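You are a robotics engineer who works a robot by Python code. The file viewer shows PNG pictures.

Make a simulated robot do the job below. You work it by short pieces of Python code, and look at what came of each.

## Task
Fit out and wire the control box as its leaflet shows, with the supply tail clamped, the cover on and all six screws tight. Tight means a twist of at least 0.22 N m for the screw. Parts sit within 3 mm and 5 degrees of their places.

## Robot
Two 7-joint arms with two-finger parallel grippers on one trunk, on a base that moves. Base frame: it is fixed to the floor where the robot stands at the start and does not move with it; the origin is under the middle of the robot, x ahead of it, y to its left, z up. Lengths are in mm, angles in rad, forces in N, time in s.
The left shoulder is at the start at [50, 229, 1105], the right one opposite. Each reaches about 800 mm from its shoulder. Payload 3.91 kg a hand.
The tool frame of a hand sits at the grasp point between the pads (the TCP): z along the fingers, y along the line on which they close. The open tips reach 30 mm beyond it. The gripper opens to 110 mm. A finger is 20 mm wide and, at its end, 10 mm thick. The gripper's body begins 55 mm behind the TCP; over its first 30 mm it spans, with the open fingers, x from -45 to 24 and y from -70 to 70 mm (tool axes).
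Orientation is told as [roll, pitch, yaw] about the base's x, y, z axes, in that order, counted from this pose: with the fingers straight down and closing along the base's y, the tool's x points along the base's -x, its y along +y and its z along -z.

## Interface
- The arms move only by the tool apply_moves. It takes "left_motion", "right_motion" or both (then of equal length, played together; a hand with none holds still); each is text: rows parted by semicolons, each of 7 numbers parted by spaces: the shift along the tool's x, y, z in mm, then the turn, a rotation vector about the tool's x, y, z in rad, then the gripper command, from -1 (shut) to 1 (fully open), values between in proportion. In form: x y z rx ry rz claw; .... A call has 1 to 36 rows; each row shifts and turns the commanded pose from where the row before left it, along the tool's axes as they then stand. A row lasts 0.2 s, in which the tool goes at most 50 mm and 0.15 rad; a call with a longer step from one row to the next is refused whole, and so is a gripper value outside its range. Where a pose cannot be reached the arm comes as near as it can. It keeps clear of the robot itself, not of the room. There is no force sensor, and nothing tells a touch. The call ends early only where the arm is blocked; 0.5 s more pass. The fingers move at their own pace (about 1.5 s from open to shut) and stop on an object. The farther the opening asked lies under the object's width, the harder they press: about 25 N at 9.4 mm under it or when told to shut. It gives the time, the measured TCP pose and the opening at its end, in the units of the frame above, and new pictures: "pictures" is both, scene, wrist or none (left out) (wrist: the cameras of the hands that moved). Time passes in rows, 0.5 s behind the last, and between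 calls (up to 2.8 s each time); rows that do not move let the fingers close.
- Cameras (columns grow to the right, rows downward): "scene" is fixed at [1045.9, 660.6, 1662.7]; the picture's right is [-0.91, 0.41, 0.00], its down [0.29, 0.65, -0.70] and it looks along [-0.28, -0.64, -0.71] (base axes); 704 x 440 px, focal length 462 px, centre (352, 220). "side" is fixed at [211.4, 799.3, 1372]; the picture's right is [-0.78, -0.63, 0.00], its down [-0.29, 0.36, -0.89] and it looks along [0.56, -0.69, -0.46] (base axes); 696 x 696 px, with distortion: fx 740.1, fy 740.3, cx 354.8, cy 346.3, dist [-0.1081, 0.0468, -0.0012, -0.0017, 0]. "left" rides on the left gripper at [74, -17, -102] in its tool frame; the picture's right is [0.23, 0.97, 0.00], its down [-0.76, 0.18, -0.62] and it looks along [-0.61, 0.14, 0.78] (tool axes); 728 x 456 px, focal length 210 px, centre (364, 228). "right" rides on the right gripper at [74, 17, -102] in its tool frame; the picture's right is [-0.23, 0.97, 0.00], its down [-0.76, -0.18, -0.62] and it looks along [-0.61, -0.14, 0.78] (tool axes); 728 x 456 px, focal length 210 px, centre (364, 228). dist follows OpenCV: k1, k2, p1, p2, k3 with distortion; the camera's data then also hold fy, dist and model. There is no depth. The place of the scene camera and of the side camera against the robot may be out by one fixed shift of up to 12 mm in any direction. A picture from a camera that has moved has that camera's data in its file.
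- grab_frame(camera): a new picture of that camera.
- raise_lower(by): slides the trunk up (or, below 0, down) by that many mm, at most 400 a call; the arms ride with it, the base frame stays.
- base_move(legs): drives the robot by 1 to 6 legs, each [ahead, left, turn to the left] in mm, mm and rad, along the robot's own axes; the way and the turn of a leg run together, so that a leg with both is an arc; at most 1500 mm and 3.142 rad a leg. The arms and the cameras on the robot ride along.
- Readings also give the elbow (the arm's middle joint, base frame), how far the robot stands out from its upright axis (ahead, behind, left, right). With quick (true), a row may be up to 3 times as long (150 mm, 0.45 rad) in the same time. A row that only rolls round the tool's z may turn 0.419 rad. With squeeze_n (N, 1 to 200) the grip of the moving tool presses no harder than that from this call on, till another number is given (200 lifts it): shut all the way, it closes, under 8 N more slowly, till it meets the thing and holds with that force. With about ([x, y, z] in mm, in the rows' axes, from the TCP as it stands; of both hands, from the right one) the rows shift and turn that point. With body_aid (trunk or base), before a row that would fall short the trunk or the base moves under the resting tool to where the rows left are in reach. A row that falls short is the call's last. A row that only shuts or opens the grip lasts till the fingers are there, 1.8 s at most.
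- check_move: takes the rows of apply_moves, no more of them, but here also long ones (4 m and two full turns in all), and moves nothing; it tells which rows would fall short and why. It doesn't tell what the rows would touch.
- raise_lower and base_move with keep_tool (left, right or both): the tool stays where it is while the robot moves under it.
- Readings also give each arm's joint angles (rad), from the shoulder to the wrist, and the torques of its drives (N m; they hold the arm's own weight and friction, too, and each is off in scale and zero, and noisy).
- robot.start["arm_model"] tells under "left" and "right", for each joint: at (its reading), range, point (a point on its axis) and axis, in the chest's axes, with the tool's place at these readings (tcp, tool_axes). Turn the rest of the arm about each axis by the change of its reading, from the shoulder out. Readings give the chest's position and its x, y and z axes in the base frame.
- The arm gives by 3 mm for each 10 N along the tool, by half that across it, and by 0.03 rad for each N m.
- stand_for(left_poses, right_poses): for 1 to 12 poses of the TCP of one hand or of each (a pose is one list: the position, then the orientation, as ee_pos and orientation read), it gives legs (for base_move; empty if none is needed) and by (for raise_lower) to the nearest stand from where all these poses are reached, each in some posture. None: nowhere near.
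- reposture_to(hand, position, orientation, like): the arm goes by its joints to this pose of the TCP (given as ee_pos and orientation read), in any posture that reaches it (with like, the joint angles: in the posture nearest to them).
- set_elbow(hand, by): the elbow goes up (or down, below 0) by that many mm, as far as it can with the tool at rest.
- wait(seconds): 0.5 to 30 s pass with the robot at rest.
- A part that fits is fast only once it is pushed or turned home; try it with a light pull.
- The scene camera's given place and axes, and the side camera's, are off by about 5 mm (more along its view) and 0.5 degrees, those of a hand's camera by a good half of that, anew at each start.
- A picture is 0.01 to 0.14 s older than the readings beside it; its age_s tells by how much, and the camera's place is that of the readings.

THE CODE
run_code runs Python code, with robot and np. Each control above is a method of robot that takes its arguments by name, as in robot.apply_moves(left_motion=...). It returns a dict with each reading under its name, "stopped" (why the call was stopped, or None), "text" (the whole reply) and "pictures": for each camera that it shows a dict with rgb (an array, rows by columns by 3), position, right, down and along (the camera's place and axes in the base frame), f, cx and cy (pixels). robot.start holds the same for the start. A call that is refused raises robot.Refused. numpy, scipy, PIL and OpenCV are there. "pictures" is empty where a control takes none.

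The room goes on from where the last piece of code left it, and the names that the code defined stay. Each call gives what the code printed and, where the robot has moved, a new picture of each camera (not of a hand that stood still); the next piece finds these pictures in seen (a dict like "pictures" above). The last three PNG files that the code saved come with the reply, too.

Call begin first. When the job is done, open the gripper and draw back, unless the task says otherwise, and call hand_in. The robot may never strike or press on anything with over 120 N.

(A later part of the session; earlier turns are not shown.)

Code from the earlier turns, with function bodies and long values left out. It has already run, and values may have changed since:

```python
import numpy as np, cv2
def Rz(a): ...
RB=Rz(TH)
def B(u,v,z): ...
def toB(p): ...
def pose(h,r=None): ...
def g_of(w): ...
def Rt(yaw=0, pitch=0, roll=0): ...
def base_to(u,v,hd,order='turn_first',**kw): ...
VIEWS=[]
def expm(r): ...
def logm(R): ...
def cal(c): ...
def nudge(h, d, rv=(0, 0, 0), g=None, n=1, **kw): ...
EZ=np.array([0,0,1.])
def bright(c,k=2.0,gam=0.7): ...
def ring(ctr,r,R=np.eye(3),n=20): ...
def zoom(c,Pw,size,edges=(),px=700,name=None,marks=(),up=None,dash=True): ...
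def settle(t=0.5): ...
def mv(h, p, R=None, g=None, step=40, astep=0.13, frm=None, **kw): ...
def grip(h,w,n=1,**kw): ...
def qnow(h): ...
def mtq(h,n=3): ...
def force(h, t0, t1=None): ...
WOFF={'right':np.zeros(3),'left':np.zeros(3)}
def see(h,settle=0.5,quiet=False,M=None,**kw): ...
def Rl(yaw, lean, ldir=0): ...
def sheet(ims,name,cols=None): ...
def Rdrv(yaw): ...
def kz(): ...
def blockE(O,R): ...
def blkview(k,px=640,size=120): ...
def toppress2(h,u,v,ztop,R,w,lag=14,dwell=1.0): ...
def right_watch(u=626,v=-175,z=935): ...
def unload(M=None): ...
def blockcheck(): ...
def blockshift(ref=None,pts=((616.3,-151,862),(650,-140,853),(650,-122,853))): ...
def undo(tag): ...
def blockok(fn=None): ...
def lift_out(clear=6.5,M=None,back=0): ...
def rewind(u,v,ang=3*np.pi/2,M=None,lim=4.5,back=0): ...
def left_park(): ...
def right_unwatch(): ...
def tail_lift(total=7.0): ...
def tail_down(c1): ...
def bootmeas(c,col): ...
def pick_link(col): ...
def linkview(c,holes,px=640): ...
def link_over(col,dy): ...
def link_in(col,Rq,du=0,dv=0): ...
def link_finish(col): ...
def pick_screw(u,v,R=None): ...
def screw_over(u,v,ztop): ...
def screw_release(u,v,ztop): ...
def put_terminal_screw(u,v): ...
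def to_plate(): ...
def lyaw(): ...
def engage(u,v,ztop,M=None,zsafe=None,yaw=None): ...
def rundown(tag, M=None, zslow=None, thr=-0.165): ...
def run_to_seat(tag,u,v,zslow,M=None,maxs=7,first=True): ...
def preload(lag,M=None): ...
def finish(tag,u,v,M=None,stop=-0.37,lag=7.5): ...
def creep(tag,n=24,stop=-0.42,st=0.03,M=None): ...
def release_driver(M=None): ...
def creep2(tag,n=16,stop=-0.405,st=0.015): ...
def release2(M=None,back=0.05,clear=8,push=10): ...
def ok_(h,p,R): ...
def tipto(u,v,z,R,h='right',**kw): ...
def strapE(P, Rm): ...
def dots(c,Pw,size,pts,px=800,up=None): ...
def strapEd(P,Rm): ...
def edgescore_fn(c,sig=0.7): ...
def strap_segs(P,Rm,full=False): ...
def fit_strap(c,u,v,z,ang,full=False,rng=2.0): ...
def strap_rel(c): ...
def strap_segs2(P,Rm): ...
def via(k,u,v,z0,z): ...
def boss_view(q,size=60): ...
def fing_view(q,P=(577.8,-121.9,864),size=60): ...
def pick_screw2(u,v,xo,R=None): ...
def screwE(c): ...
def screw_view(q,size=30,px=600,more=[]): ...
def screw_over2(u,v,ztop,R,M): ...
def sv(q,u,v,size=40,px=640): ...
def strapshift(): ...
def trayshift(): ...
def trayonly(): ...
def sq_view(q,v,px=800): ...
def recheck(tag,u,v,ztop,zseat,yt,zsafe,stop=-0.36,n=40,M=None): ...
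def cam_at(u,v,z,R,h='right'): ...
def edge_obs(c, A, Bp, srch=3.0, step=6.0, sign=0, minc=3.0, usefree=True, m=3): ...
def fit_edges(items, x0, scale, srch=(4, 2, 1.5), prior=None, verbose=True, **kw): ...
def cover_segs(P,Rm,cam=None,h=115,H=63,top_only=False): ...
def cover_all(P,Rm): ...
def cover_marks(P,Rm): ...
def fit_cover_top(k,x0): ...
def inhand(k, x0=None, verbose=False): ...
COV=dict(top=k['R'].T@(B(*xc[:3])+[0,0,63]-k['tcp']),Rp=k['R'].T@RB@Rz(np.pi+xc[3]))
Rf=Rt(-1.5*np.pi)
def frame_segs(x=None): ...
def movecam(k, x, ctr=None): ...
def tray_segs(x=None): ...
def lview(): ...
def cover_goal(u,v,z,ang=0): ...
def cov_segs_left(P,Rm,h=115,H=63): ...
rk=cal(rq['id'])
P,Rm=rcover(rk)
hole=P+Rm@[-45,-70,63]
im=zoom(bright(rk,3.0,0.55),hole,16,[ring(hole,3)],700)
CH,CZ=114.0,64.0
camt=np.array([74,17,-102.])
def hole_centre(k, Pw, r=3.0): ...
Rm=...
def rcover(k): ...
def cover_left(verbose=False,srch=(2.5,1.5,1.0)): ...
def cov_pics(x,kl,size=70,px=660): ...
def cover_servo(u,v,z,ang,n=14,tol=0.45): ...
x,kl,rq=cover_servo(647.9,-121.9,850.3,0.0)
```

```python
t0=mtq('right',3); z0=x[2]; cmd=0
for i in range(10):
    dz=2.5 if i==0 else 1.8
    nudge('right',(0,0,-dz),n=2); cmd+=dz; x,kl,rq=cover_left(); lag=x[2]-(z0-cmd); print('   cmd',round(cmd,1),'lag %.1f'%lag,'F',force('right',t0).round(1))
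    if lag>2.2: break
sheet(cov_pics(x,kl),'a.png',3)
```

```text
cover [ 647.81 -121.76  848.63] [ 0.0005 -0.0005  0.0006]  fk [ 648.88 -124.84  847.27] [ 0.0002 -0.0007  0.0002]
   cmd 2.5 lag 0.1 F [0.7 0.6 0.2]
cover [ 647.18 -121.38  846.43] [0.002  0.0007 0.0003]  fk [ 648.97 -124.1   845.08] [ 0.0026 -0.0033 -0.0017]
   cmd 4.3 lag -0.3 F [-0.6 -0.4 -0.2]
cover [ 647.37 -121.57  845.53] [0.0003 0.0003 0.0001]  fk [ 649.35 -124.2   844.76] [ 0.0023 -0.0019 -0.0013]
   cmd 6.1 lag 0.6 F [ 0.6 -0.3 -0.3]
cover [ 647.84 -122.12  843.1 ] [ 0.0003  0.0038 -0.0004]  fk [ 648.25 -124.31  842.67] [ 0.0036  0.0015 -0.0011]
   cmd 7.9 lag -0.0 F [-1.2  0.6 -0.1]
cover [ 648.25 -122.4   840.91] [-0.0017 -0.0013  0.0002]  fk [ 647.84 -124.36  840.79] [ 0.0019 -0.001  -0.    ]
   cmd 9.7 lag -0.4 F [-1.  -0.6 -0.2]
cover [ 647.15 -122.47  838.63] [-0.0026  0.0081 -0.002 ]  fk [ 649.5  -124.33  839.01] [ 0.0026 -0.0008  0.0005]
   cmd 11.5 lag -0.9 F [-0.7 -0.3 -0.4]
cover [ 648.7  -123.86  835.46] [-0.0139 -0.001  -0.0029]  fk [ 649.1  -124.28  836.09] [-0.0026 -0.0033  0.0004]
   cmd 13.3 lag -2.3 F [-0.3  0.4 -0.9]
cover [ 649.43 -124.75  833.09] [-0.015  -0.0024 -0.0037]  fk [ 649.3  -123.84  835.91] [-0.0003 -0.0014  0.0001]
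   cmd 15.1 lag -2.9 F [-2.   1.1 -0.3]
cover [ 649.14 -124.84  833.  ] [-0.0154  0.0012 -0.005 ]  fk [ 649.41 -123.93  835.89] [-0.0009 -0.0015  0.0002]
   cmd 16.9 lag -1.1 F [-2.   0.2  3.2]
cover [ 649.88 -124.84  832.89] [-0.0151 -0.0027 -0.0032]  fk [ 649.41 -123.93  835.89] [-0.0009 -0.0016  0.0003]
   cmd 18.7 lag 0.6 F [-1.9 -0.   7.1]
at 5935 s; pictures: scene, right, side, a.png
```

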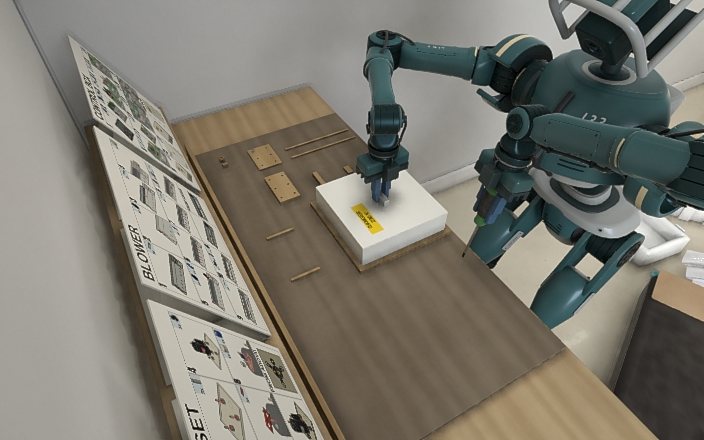

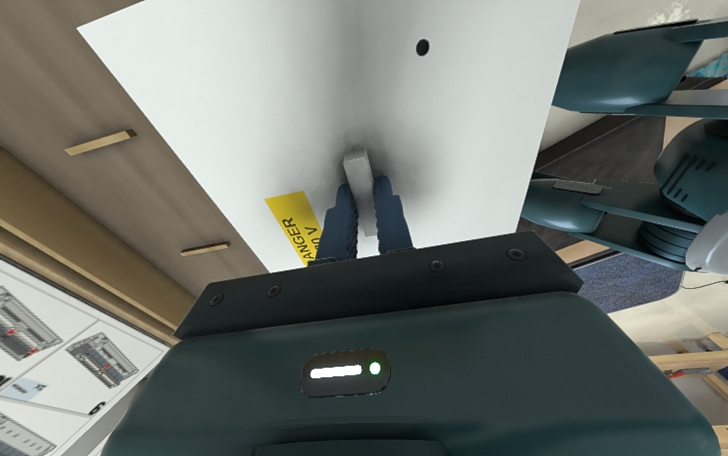

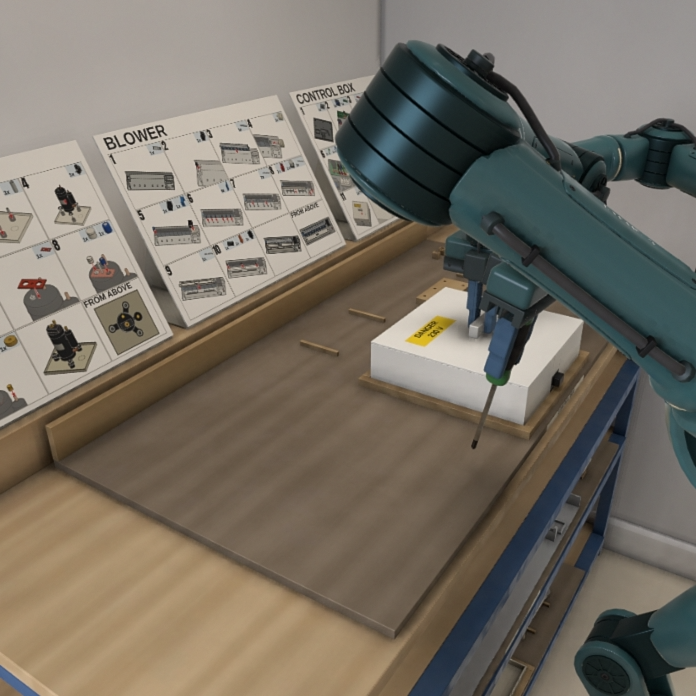

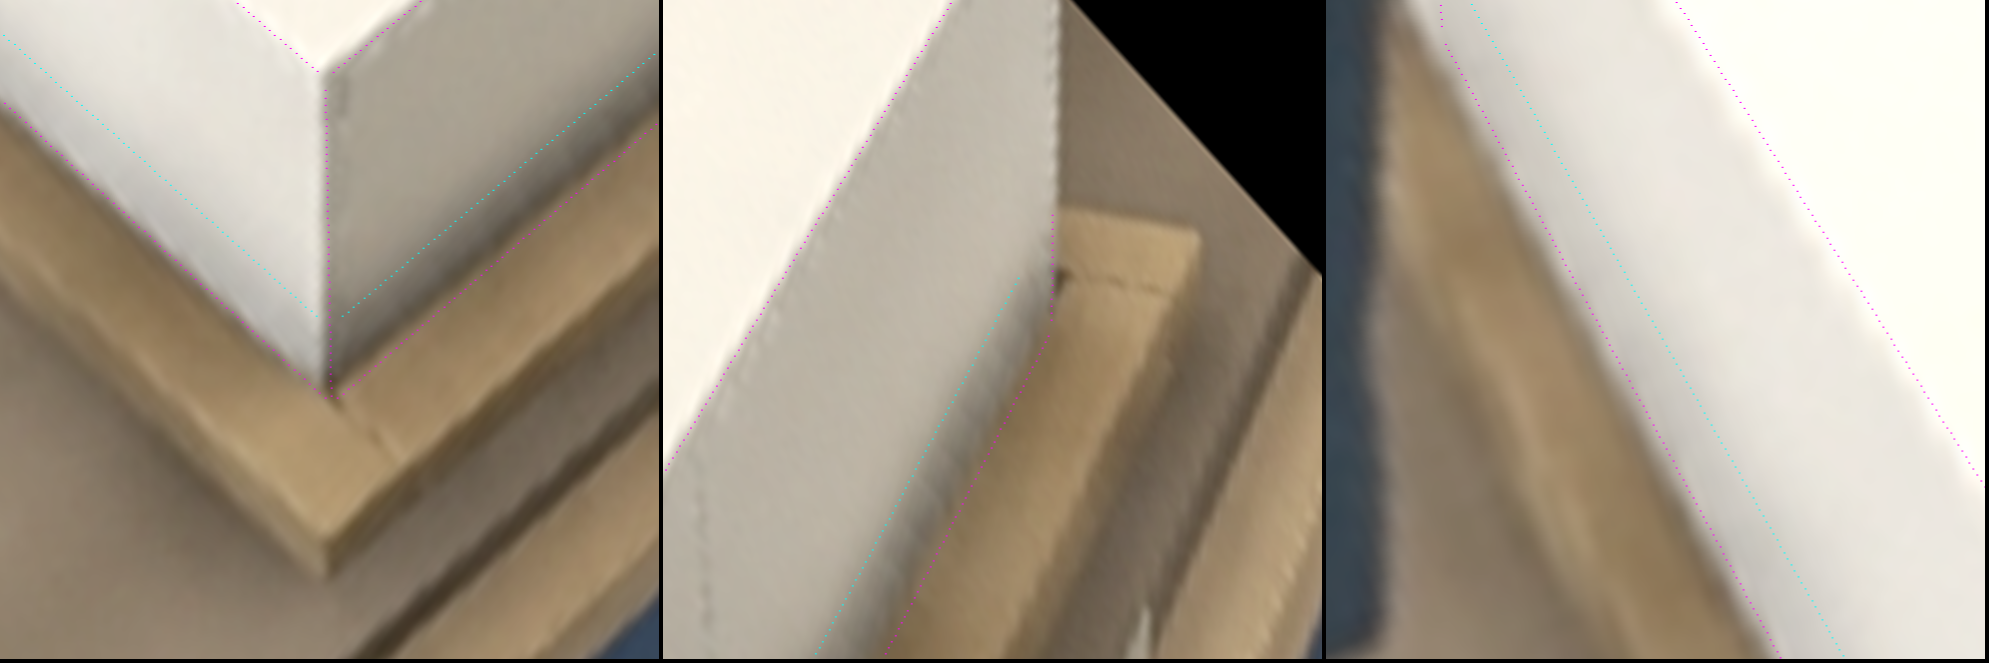

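```python
def cov_top_left(P,Rm,h=114,H=64):
    W=lambda x,y,z:P+Rm@np.array([x,y,z],float)
    return [(W(-h,h-1,H),W(-h,-h+1,H)),(W(-h+1,h,H),W(h-1,h,H)),(W(-h+1,-h,H),W(60,-h,H)),(W(-h,h,18),W(-h,h,H-2)),(W(-h,-h,22),W(-h,-h,40)),(W(h,h,18),W(h,h,H-2))]
def cover_top_fit(kl,x0=(647.9,-121.9,835.6,0,0,0)):
    return fit_edges([(kl,lambda x:cov_top_left(B(*x[:3]),RB@expm(np.array(x[3:6]))))],x0,[1,1,1,.01,.01,.01],srch=(2,1.2,1.0),prior=[1,1,3,.005,.005,.01],step=4)
print(cover_top_fit(lview()).round(4))
for i in range(4):
    nudge('right',(0,0,-2.2),n=3); rk=cal(see('right',M={},quiet=True)['id']); print(toB(rcover(rk)[0]).round(2),force('right',t0).round(1),(inhand(rk)[0]-COV['x0']).round(3))
settle(1.0); print(cover_top_fit(lview()).round(4))
```

```text
edges 0.0:51(-0.00) 0.1:40(-0.01) 0.2:37(+0.01) 0.3:11(+0.10) 0.4:4(+0.01) mad 0.01
[ 647.74   -121.7825  835.4878   -0.0031    0.0026    0.0003]
[ 649.56 -123.92  835.9 ] [-2.3 -0.8 10.7] [-0.65  -0.058  1.189 -0.002 -0.002  0.003]
[ 649.59 -124.56  834.9 ] [-1.7  0.2 14.5] [-0.648 -0.051  1.171 -0.004 -0.002  0.003]
[ 649.62 -124.39  835.46] [-0.6 -1.1 19.1] [-0.649  0.014  1.146 -0.007 -0.002  0.002]
[ 649.62 -124.4   835.4 ] [-3.8 -2.  21.3] [-0.643  0.006  1.142 -0.007 -0.002  0.002]
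  edges 0.0:51(-0.00) 0.1:39(+0.00) 0.2:37(-0.00) 0.3:10(+0.10) 0.4:4(+0.01) mad 0.01
[ 648.3478 -121.5018  835.1092   -0.0015    0.0039    0.0014]
at 5942 s; pictures: scene, side
```

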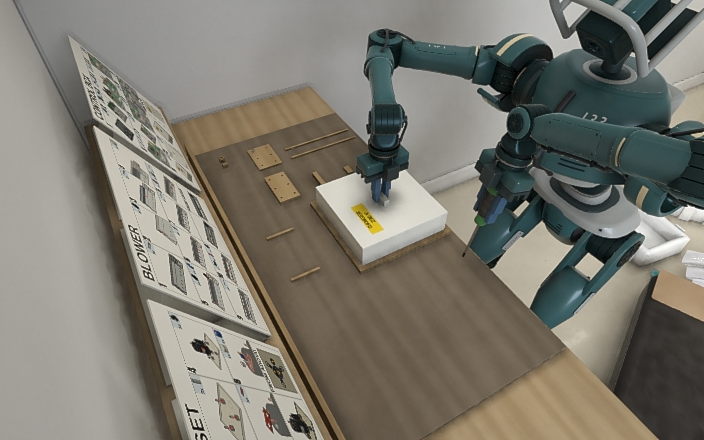

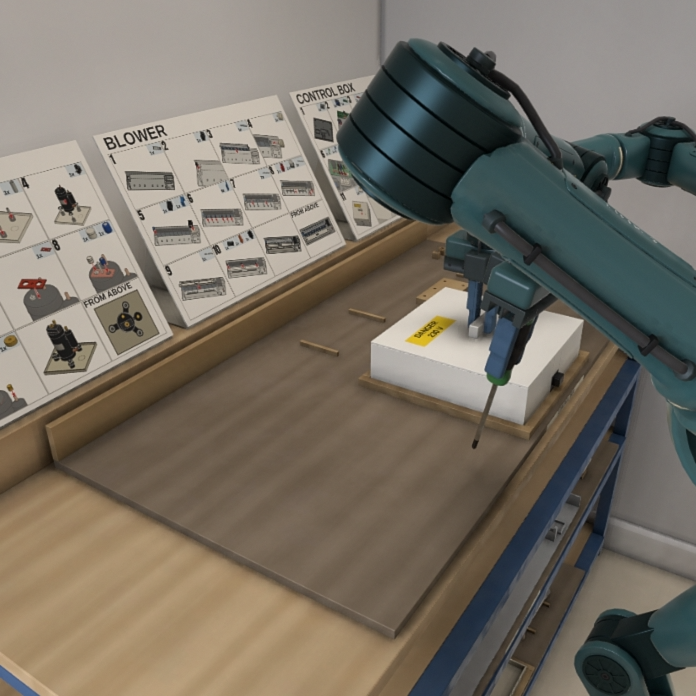

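```python
nudge('right',(0,0,11),n=4); print(force('right',t0).round(1))
grip('right',30); settle(0.5); print(cover_top_fit(lview()).round(4))
nudge('right',(0,0,32),n=3)
grip('right',0,squeeze_n=15)
q=see('right',M={},quiet=True); print(toB(q['tcp']).round(1))
t0=mtq('right',2)
for i in range(9):
    nudge('right',(0,0,-3.5),n=3); q=see('right',M={},quiet=True); F=force('right',t0); print(toB(q['tcp']).round(1),F[:3].round(1))
    if F[2]>26: break
settle(1.0); nudge('right',(0,0,18),n=4); nudge('right',(0,0,20),g=g_of(70),n=3)
xcov=cover_top_fit(lview()); print(xcov.round(4))
mv('left',B(600,260,1120),Rdrv(0.3),step=30)
mv('right',cam_at(603,-192,1070,Rl(-1.5*np.pi,0.0,0)),Rf); h1=see('right',M={})
k=cal(h1['id']); print(toB(k['position']))
sheet([zoom(bright(k,g,gm),B(603,-192,899.3),14,[],660) for g,gm in ((1,1),(3,0.6),(6,0.7))],'a.png',3)
```

```text
[1.4 0.7 1.5]
  edges 0.0:51(+0.00) 0.1:40(-0.00) 0.2:37(-0.00) 0.3:10(+0.09) 0.4:4(-0.01) mad 0.01
[ 647.457  -121.6417  835.6719   -0.0033    0.0021    0.0009]
[ 649.3 -122.5  963.5]
[ 648.4 -123.   959.8] [-0.1 -1.   0. ]
[ 648.5 -123.2  955.8] [-0.4 -0.8  0.1]
[ 648.6 -123.   952.7] [ 0.8  0.2 -0.9]
[ 647.9 -123.5  948.8] [ 1.1  0.5 -0.6]
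[ 648.1 -123.3  948.7] [0.7 0.9 7.3]
[ 648.1 -123.1  948.7] [-0.9 -2.4 13.3]
[ 648.  -123.1  948.6] [-2.1 -3.3 21.1]
[ 647.9 -123.2  948.2] [-1.7 -3.9 26.5]
  edges 0.0:51(+0.00) 0.1:40(-0.00) 0.2:33(-0.00) 0.3:10(+0.10) 0.4:4(+0.00) mad 0.00
[ 647.4591 -121.5266  835.5527   -0.0038    0.0027    0.0009]
view 3078 tcp [ 620.53 -117.24  968.65] ori [-0.     -0.0027  1.5698] w 69.6 
[ 604.57195551 -190.17894682 1070.95257459]
at 5967 s; pictures: scene, right, left, side, a.png
```

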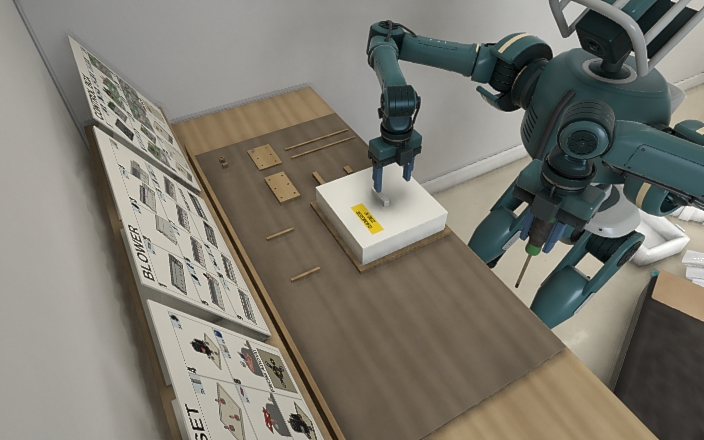

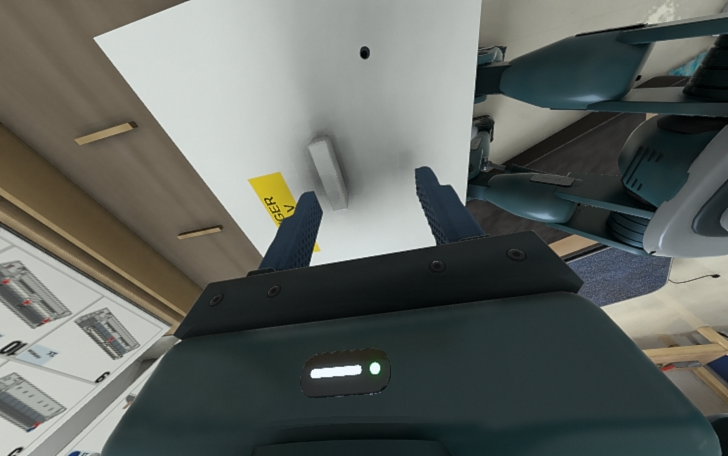

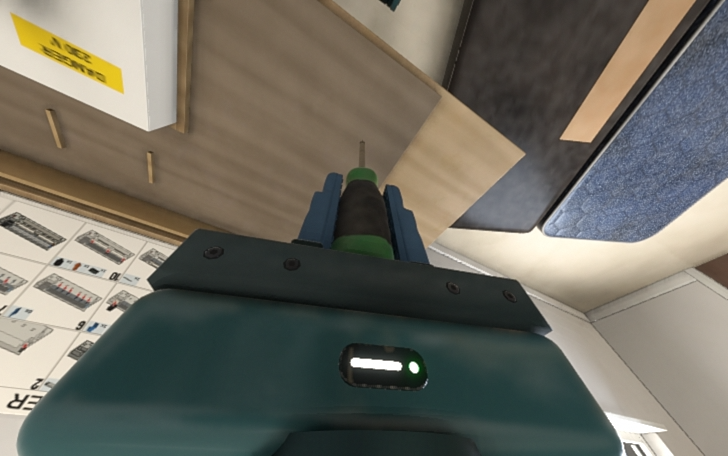

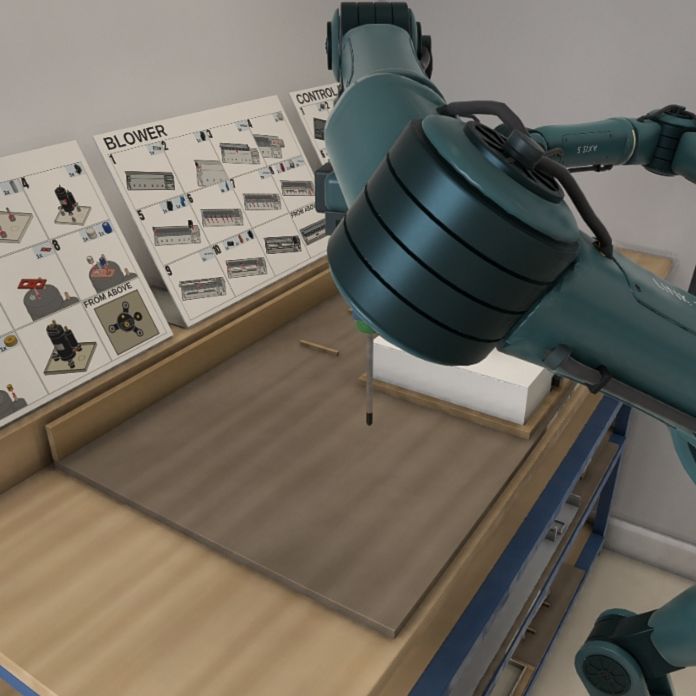

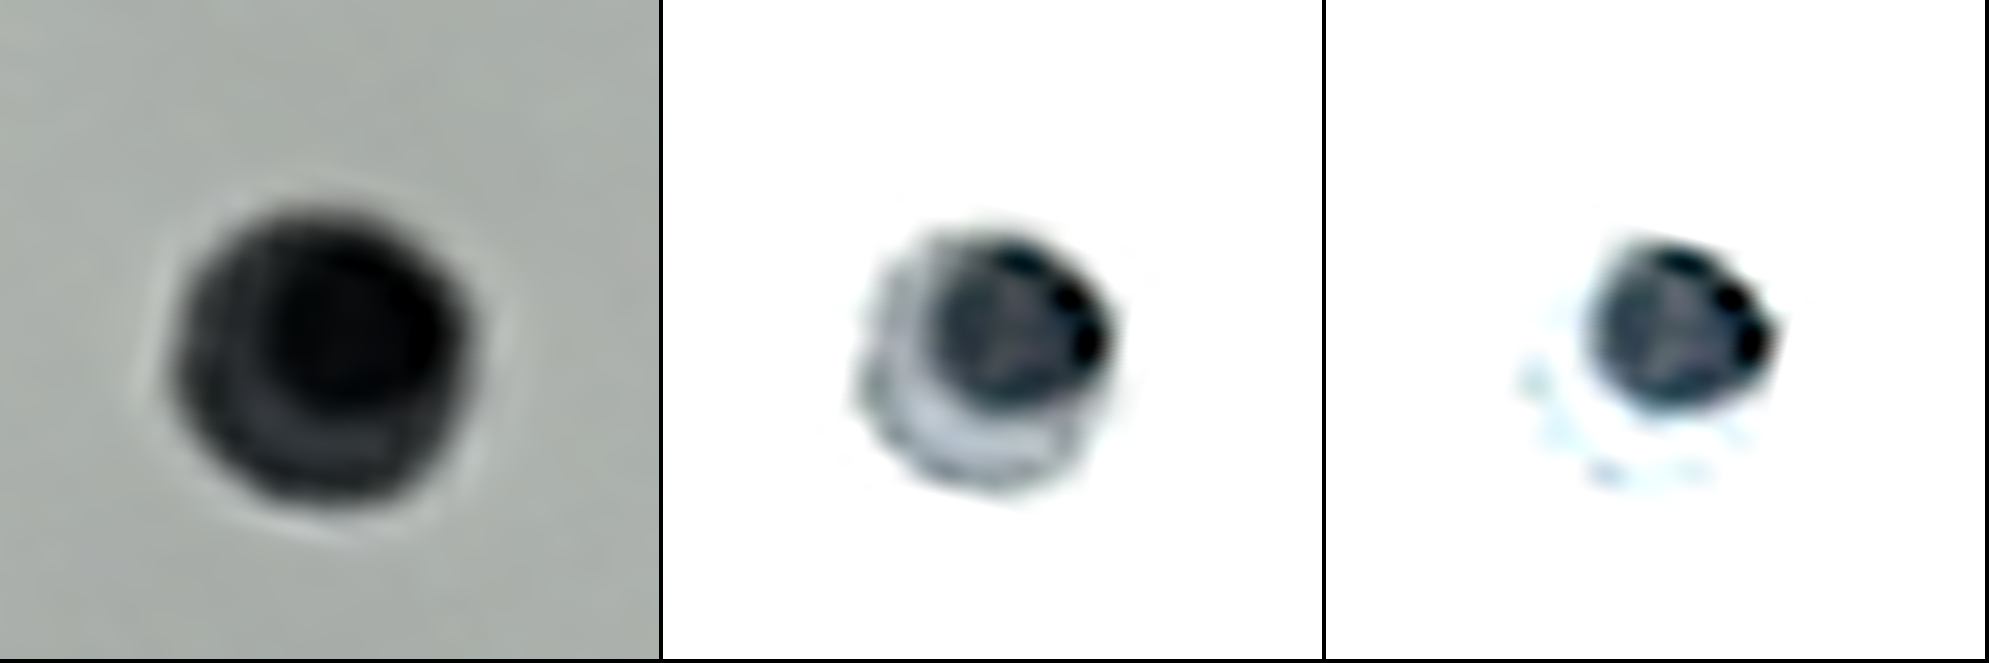

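```python
import inspect
from PIL import Image
for n in ['scene','side','right']:
    r=robot.grab_frame(camera=n)
    Image.fromarray(r['pictures'][n]['rgb']).resize((r['pictures'][n]['rgb'].shape[1]*2,r['pictures'][n]['rgb'].shape[0]*2),Image.LANCZOS).save(f'/tmp/{n}_now.png') 
import os; print(os.getcwd())
```

```text
/workdir/runs/start0
at 5967 s; pictures: scene_now.png, side_now.png, right_now.png
```

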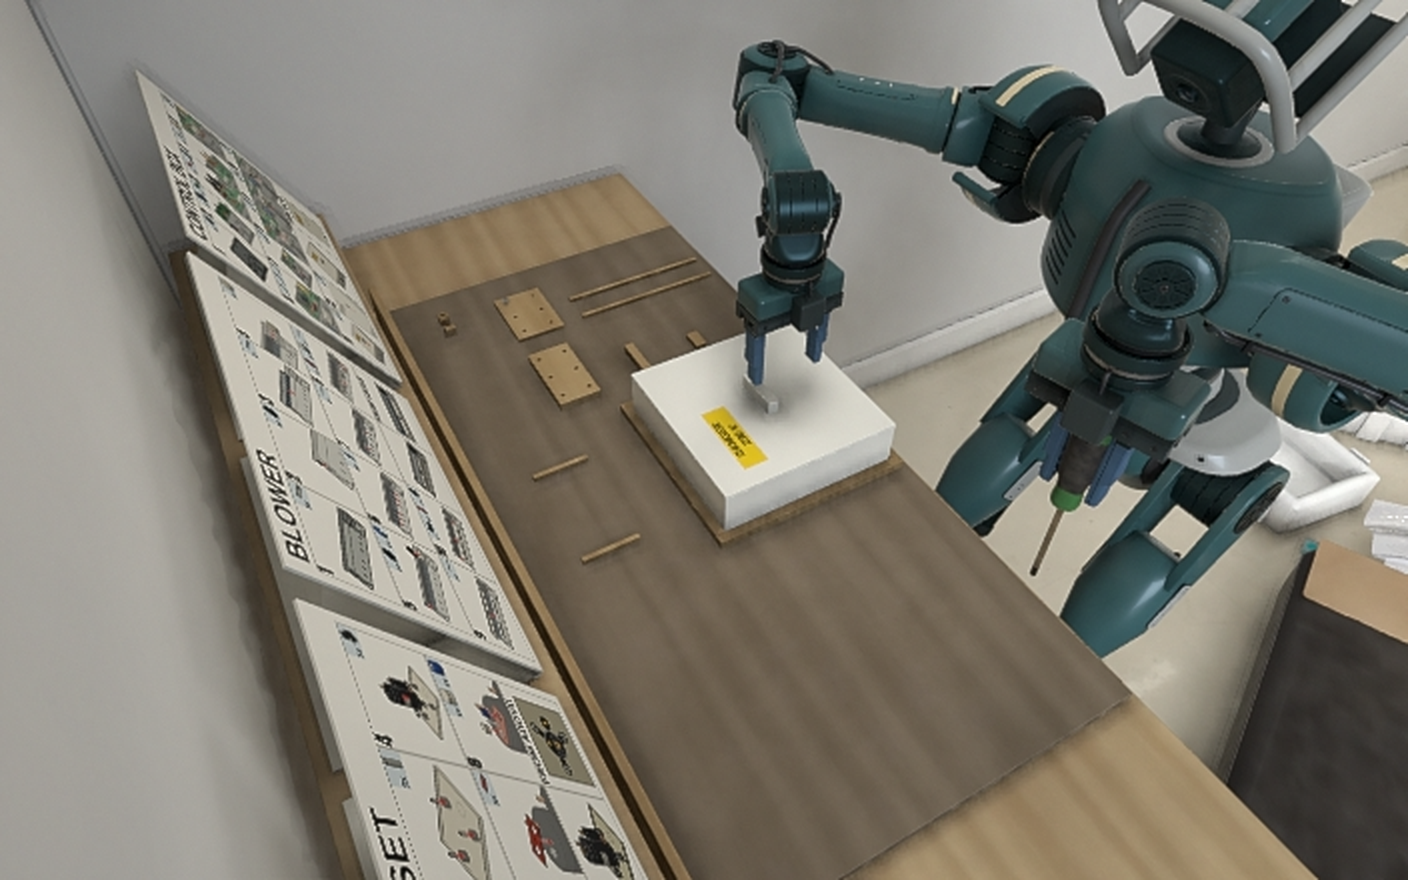

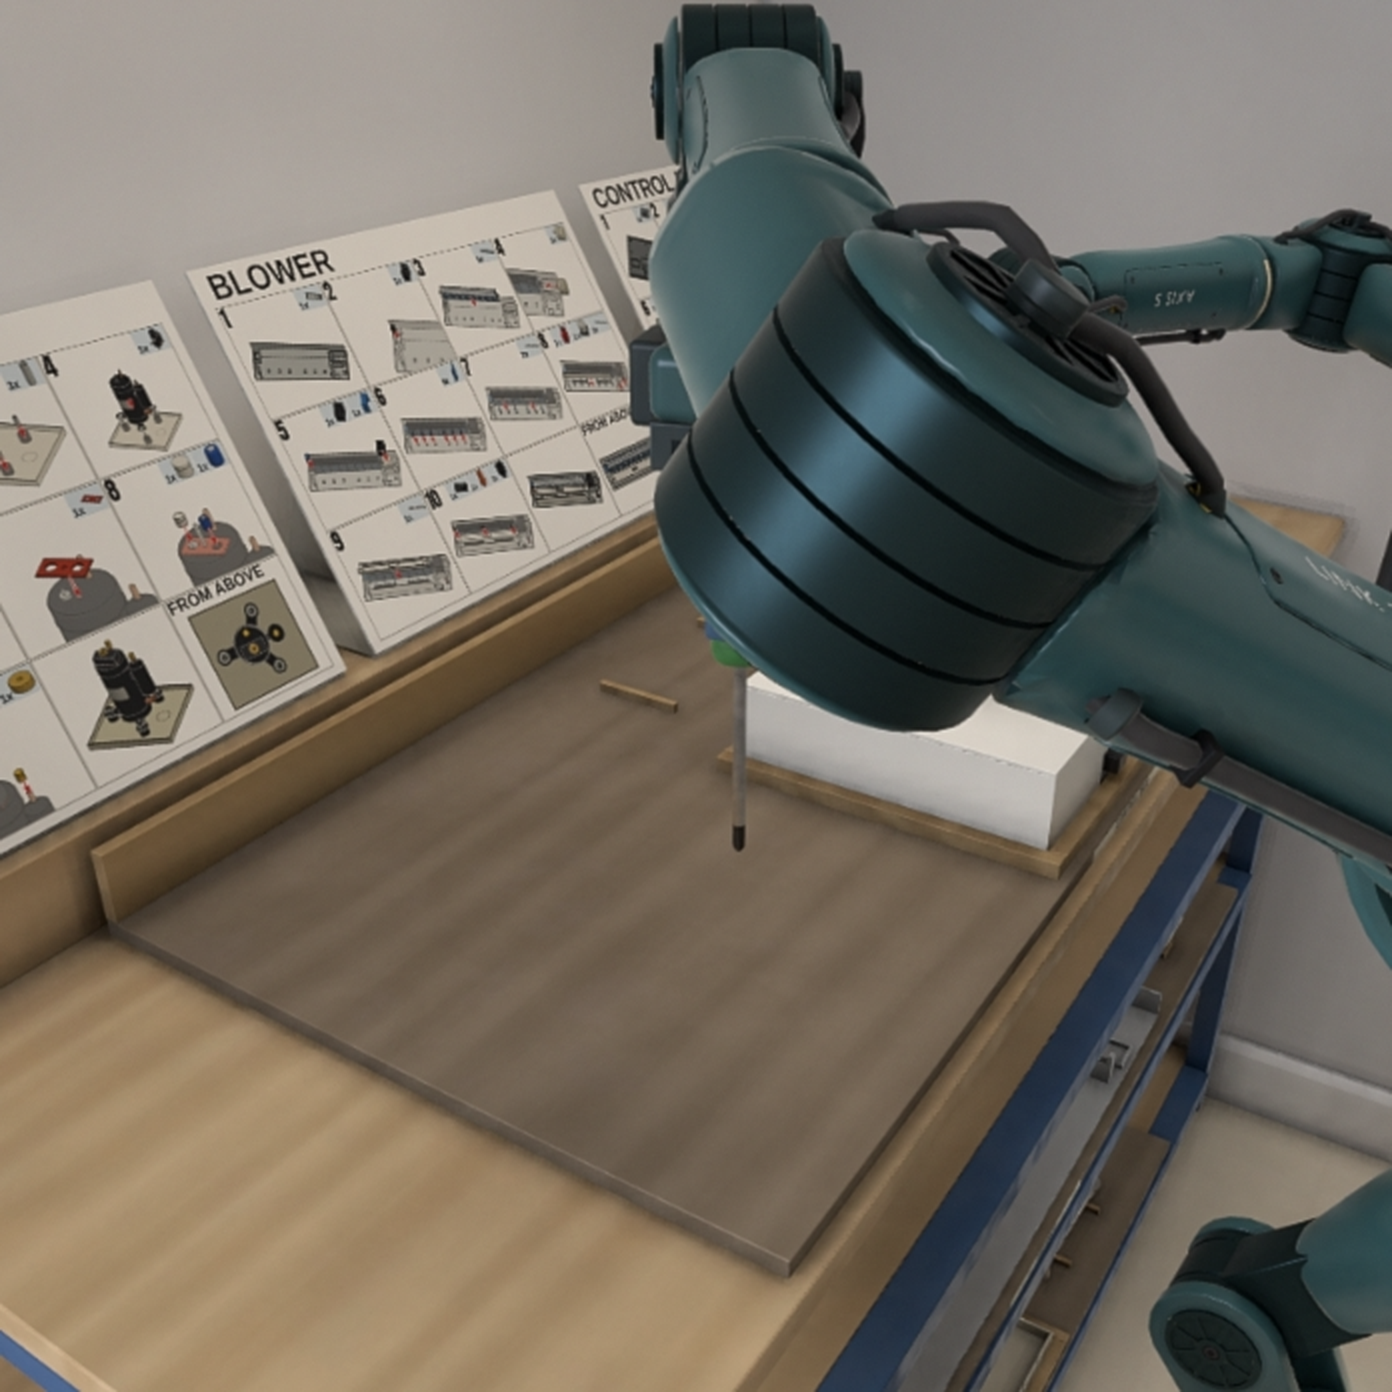

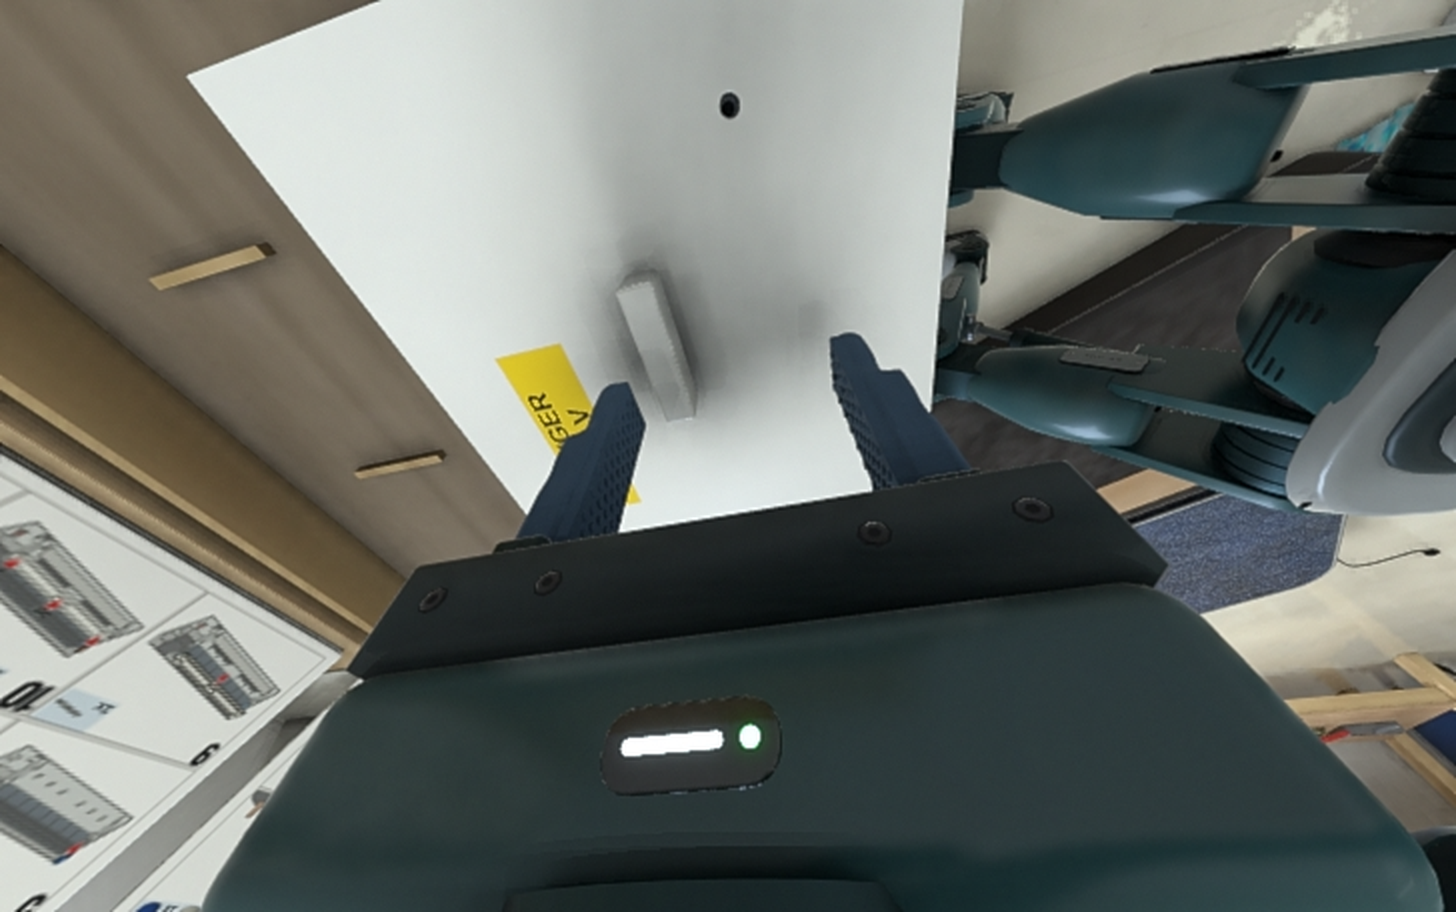

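```python
print(toB(pose('right')[0]),qnow('right').round(2),toB(pose('left')[0]),qnow('left').round(2))
mv('right',B(620,-140,1010),Rf)
mv('right',B(620,-140,1010),Rt(-np.pi))
mv('right',B(620,-140,1010),Rt(-np.pi/2))
print(toB(pose('right')[0]),qnow('right').round(2))
r=base_to(210,-90,0)
print(toB(pose('right')[0]),toB(pose('left')[0]))
```

```text
[ 620.67742192 -116.79468273  968.4       ] [ 1.73  0.79 -1.59  1.95 -1.43  1.61  2.73] [ 600.25279497  260.92623887 1122.5       ] [ 2.35  0.83 -1.88  1.83 -1.    1.71 -1.88]
[ 619.83172579 -141.03957494 1010.6       ] [ 1.66  0.84 -1.36  1.94 -1.42  1.79 -0.45]
base uv [211.9 -86.4] hd -0.001 stop None out [471.0, 295.0, 512.0, 512.0] chest [ 219.  -65. 1106.]
[ 626.67656158 -281.22904752 1010.4       ] [ 607.52174713  121.89871521 1122.6       ]
at 5977 s; pictures: scene, right, left, side
```

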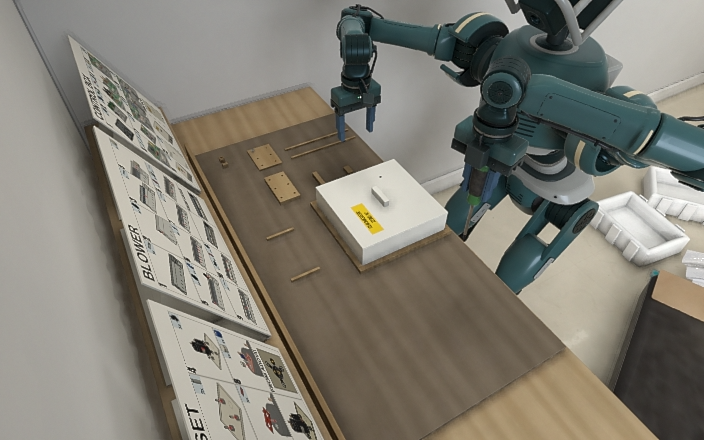

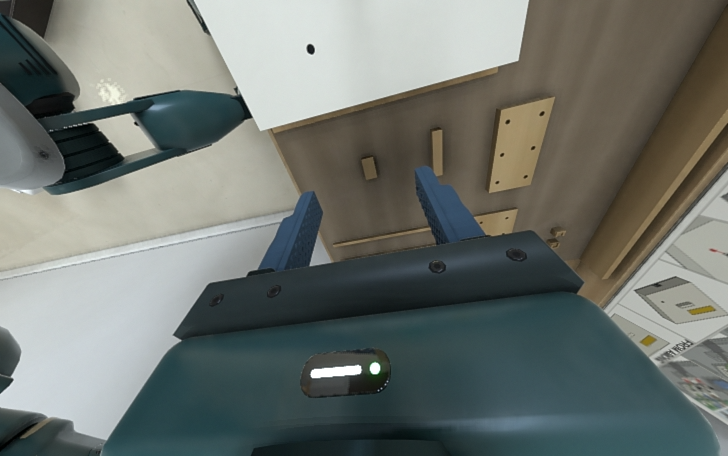

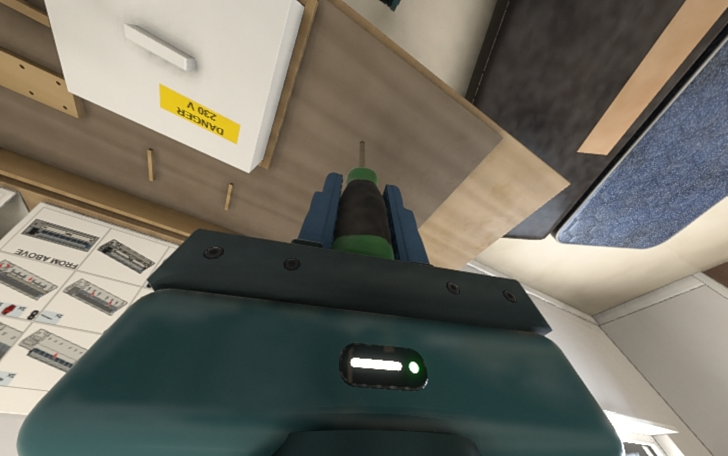

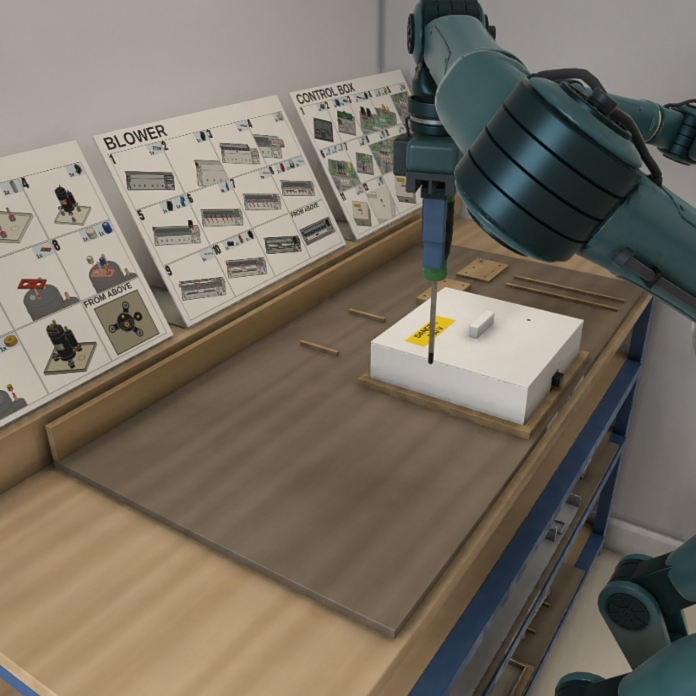

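```python
print({k:(v if k not in('rgb','g','gray') and not hasattr(v,'shape') or (hasattr(v,'size') and v.size<20) else '...') for k,v in VIEWS[3000].items()})
print(WOFF)
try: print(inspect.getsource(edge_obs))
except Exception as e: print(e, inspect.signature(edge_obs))
cv=[]
for (u,v,z,yaw) in [(603,-191,990,-1.0),(603,-191,975,-0.4),(603,-191,960,0.0),(640,-150,985,0.0)]:
    mv('right',B(u,v,z),Rt(yaw),g=g_of(16)); cv.append(see('right',M={}))
sheet([Image.fromarray(c['rgb']) for c in cv],'cv.png',2)
```

```text
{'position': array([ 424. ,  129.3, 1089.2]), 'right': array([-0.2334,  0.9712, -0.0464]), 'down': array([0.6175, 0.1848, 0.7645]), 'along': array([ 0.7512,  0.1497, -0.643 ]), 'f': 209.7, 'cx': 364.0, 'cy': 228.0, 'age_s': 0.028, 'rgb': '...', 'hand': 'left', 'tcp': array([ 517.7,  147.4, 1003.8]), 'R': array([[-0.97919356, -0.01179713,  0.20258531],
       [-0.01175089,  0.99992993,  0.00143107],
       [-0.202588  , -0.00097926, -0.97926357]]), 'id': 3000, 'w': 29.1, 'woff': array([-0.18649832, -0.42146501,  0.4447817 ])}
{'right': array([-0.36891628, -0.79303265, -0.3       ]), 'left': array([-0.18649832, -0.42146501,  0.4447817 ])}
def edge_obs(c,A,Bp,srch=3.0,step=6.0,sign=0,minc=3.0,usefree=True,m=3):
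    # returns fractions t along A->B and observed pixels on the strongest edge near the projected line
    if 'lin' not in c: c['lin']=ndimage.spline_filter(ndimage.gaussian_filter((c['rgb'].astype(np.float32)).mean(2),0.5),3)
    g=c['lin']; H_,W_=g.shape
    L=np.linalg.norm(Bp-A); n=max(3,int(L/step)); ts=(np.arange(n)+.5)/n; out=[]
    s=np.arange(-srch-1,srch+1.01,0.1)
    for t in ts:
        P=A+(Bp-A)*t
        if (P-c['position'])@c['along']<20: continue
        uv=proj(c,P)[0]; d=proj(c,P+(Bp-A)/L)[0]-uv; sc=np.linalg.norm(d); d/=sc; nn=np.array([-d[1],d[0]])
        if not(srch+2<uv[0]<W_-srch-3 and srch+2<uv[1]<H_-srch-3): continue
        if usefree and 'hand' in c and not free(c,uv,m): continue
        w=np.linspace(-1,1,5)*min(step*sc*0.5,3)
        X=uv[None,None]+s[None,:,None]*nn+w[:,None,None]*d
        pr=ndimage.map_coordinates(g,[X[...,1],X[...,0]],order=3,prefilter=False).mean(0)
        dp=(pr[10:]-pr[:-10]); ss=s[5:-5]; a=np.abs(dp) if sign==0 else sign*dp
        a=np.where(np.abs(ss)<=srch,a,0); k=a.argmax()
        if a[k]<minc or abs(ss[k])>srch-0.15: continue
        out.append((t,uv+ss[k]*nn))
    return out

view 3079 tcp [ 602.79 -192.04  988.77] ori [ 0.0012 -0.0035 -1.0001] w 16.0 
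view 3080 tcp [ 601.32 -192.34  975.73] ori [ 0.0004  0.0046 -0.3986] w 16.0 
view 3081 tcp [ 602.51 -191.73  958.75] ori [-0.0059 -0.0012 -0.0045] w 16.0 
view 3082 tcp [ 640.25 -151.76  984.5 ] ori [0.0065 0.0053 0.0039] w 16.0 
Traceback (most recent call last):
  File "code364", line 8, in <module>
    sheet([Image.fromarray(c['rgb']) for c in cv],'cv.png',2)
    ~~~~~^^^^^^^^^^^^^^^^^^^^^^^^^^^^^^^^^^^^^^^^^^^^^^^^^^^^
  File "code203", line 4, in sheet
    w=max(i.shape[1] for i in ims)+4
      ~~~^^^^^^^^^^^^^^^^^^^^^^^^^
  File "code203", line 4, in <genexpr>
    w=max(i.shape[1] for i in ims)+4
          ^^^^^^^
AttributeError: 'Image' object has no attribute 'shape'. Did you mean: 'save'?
at 5986 s; pictures: scene, right, side
```

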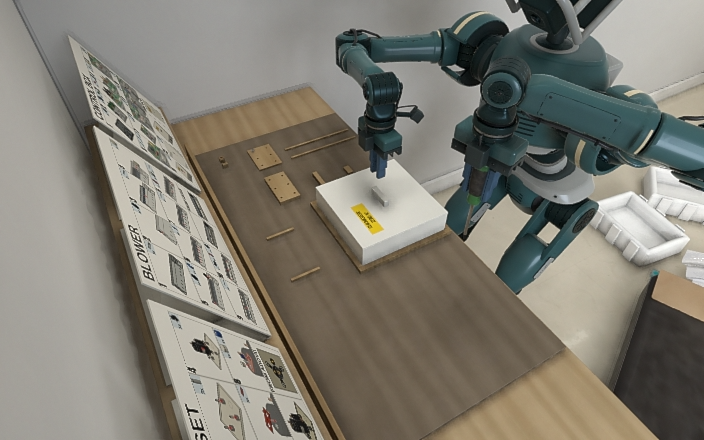

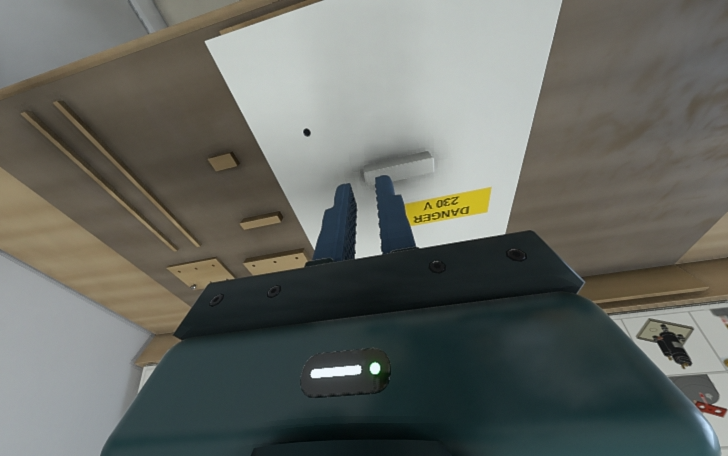

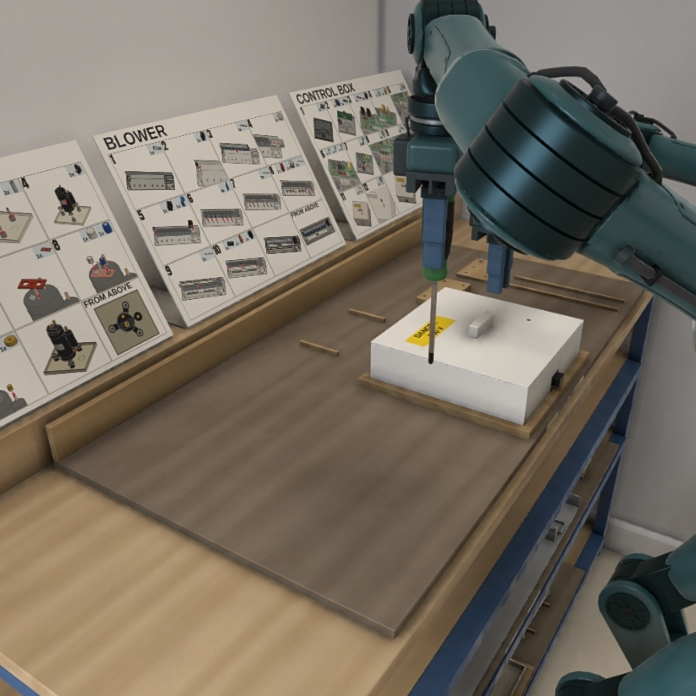

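```python
print([ (k, VIEWS[i]['est']) for i in range(3078,2900,-1) for k in [i] if 'est' in VIEWS[i]][:2])
CVP=dict(c=np.array([647.7,-121.6]),z=899.4,yaw=0.0,h=114.0,hole=np.array([-44.65,-69.85]),r=3.05,lab=np.array([44,76,-10,90.]))
def cvW(x,y,dz=0,p=None):
    p=p or CVP; c_,s_=np.cos(p['yaw']),np.sin(p['yaw'])
    return B(p['c'][0]+c_*x-s_*y,p['c'][1]+s_*x+c_*y,p['z']+dz)
def cv_segs(p=None,hole=True):
    p=p or CVP; h=p['h']; q=[(-h,-h),(h,-h),(h,h),(-h,h)]; S=[]
    for i in range(4): S.append((cvW(*q[i],p=p),cvW(*q[(i+1)%4],p=p)))
    a,b,c_,d=p['lab']; q=[(a,c_),(b,c_),(b,d),(a,d)]
    for i in range(4): S.append((cvW(*q[i],p=p),cvW(*q[(i+1)%4],p=p)))
    return S
def cv_ring(p=None):
    p=p or CVP; hx,hy=p['hole']; r=p['r']
    return [(cvW(hx+r*np.cos(a),hy+r*np.sin(a),p=p),cvW(hx+r*np.cos(a+.39),hy+r*np.sin(a+.39),p=p)) for a in np.arange(16)*np.pi/8]
HC=lambda:cvW(*CVP['hole'])
ims=[]
for c in cv:
    x=fit_edges([(lambda x,c=c:movecam(c,x,ctr=c['tcp']),lambda x:cv_segs())],np.zeros(6),[1,1,1,.005,.005,.005],srch=(5,2,1.5),prior=[10,10,10,.004,.004,.004])
    k=movecam(c,x,ctr=c['tcp']); hx=hole_centre(k,HC())
    print(c['id'],x.round(4),'hole',hx.round(2))
    ims.append(zoom(k,cvW(-20,-40),260,[cv_segs(),cv_ring()],600))
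sheet(ims,'cv.png',2)
```

```text
[(2998, (array([ 528.52655458,  127.10027809, 1003.55064845]), array([[-0.95012913,  0.19704005,  0.2417227 ],
       [ 0.19021915,  0.98039106, -0.05147862],
       [-0.24712612, -0.00293105, -0.96897889]]))), (2984, (array([ 784.09322778,  181.90270226, 1029.53749598]), array([[-0.10089179,  0.99488852, -0.00420406],
       [ 0.99489737,  0.10089205, -0.00015236],
       [ 0.00027258, -0.00419798, -0.99999115]])))]
  edges 0.0:23(+0.01) 0.1:34(-0.00) 0.3:21(+0.00) 0.4:5(-0.19) 0.5:15(-0.41) 0.7:13(-0.19) mad 0.09
3079 [-0.6081  0.5021 -0.3234  0.0033 -0.004   0.0013] hole [-0.22  0.27  2.92]
  edges 0.0:17(+0.00) 0.1:14(+0.01) 0.2:25(+0.01) 0.3:20(+0.00) 0.4:5(-0.24) 0.5:16(-0.19) 0.6:5(-0.38) 0.7:16(-0.23) mad 0.11
3080 [ 0.8562  1.9475 -0.8182  0.0033  0.0004  0.0001] hole [-0.27  0.25  2.98]
  edges 0.0:15(-0.01) 0.2:26(-0.02) 0.3:27(-0.02) 0.7:16(-0.47) mad 0.08
3081 [ 1.8479 -0.792  -2.7117  0.0249  0.0005  0.0006] hole [-0.51 -0.76  2.97]
  edges 0.0:30(+0.10) 0.2:32(+0.01) 0.3:13(-0.00) 0.5:11(-0.38) 0.6:5(-0.49) 0.7:13(-0.02) mad 0.10
3082 [ 0.0314  1.8058  0.3658  0.0001 -0.0013 -0.0002] hole [-0.3   0.35  3.03]
at 5986 s; pictures: cv.png
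```

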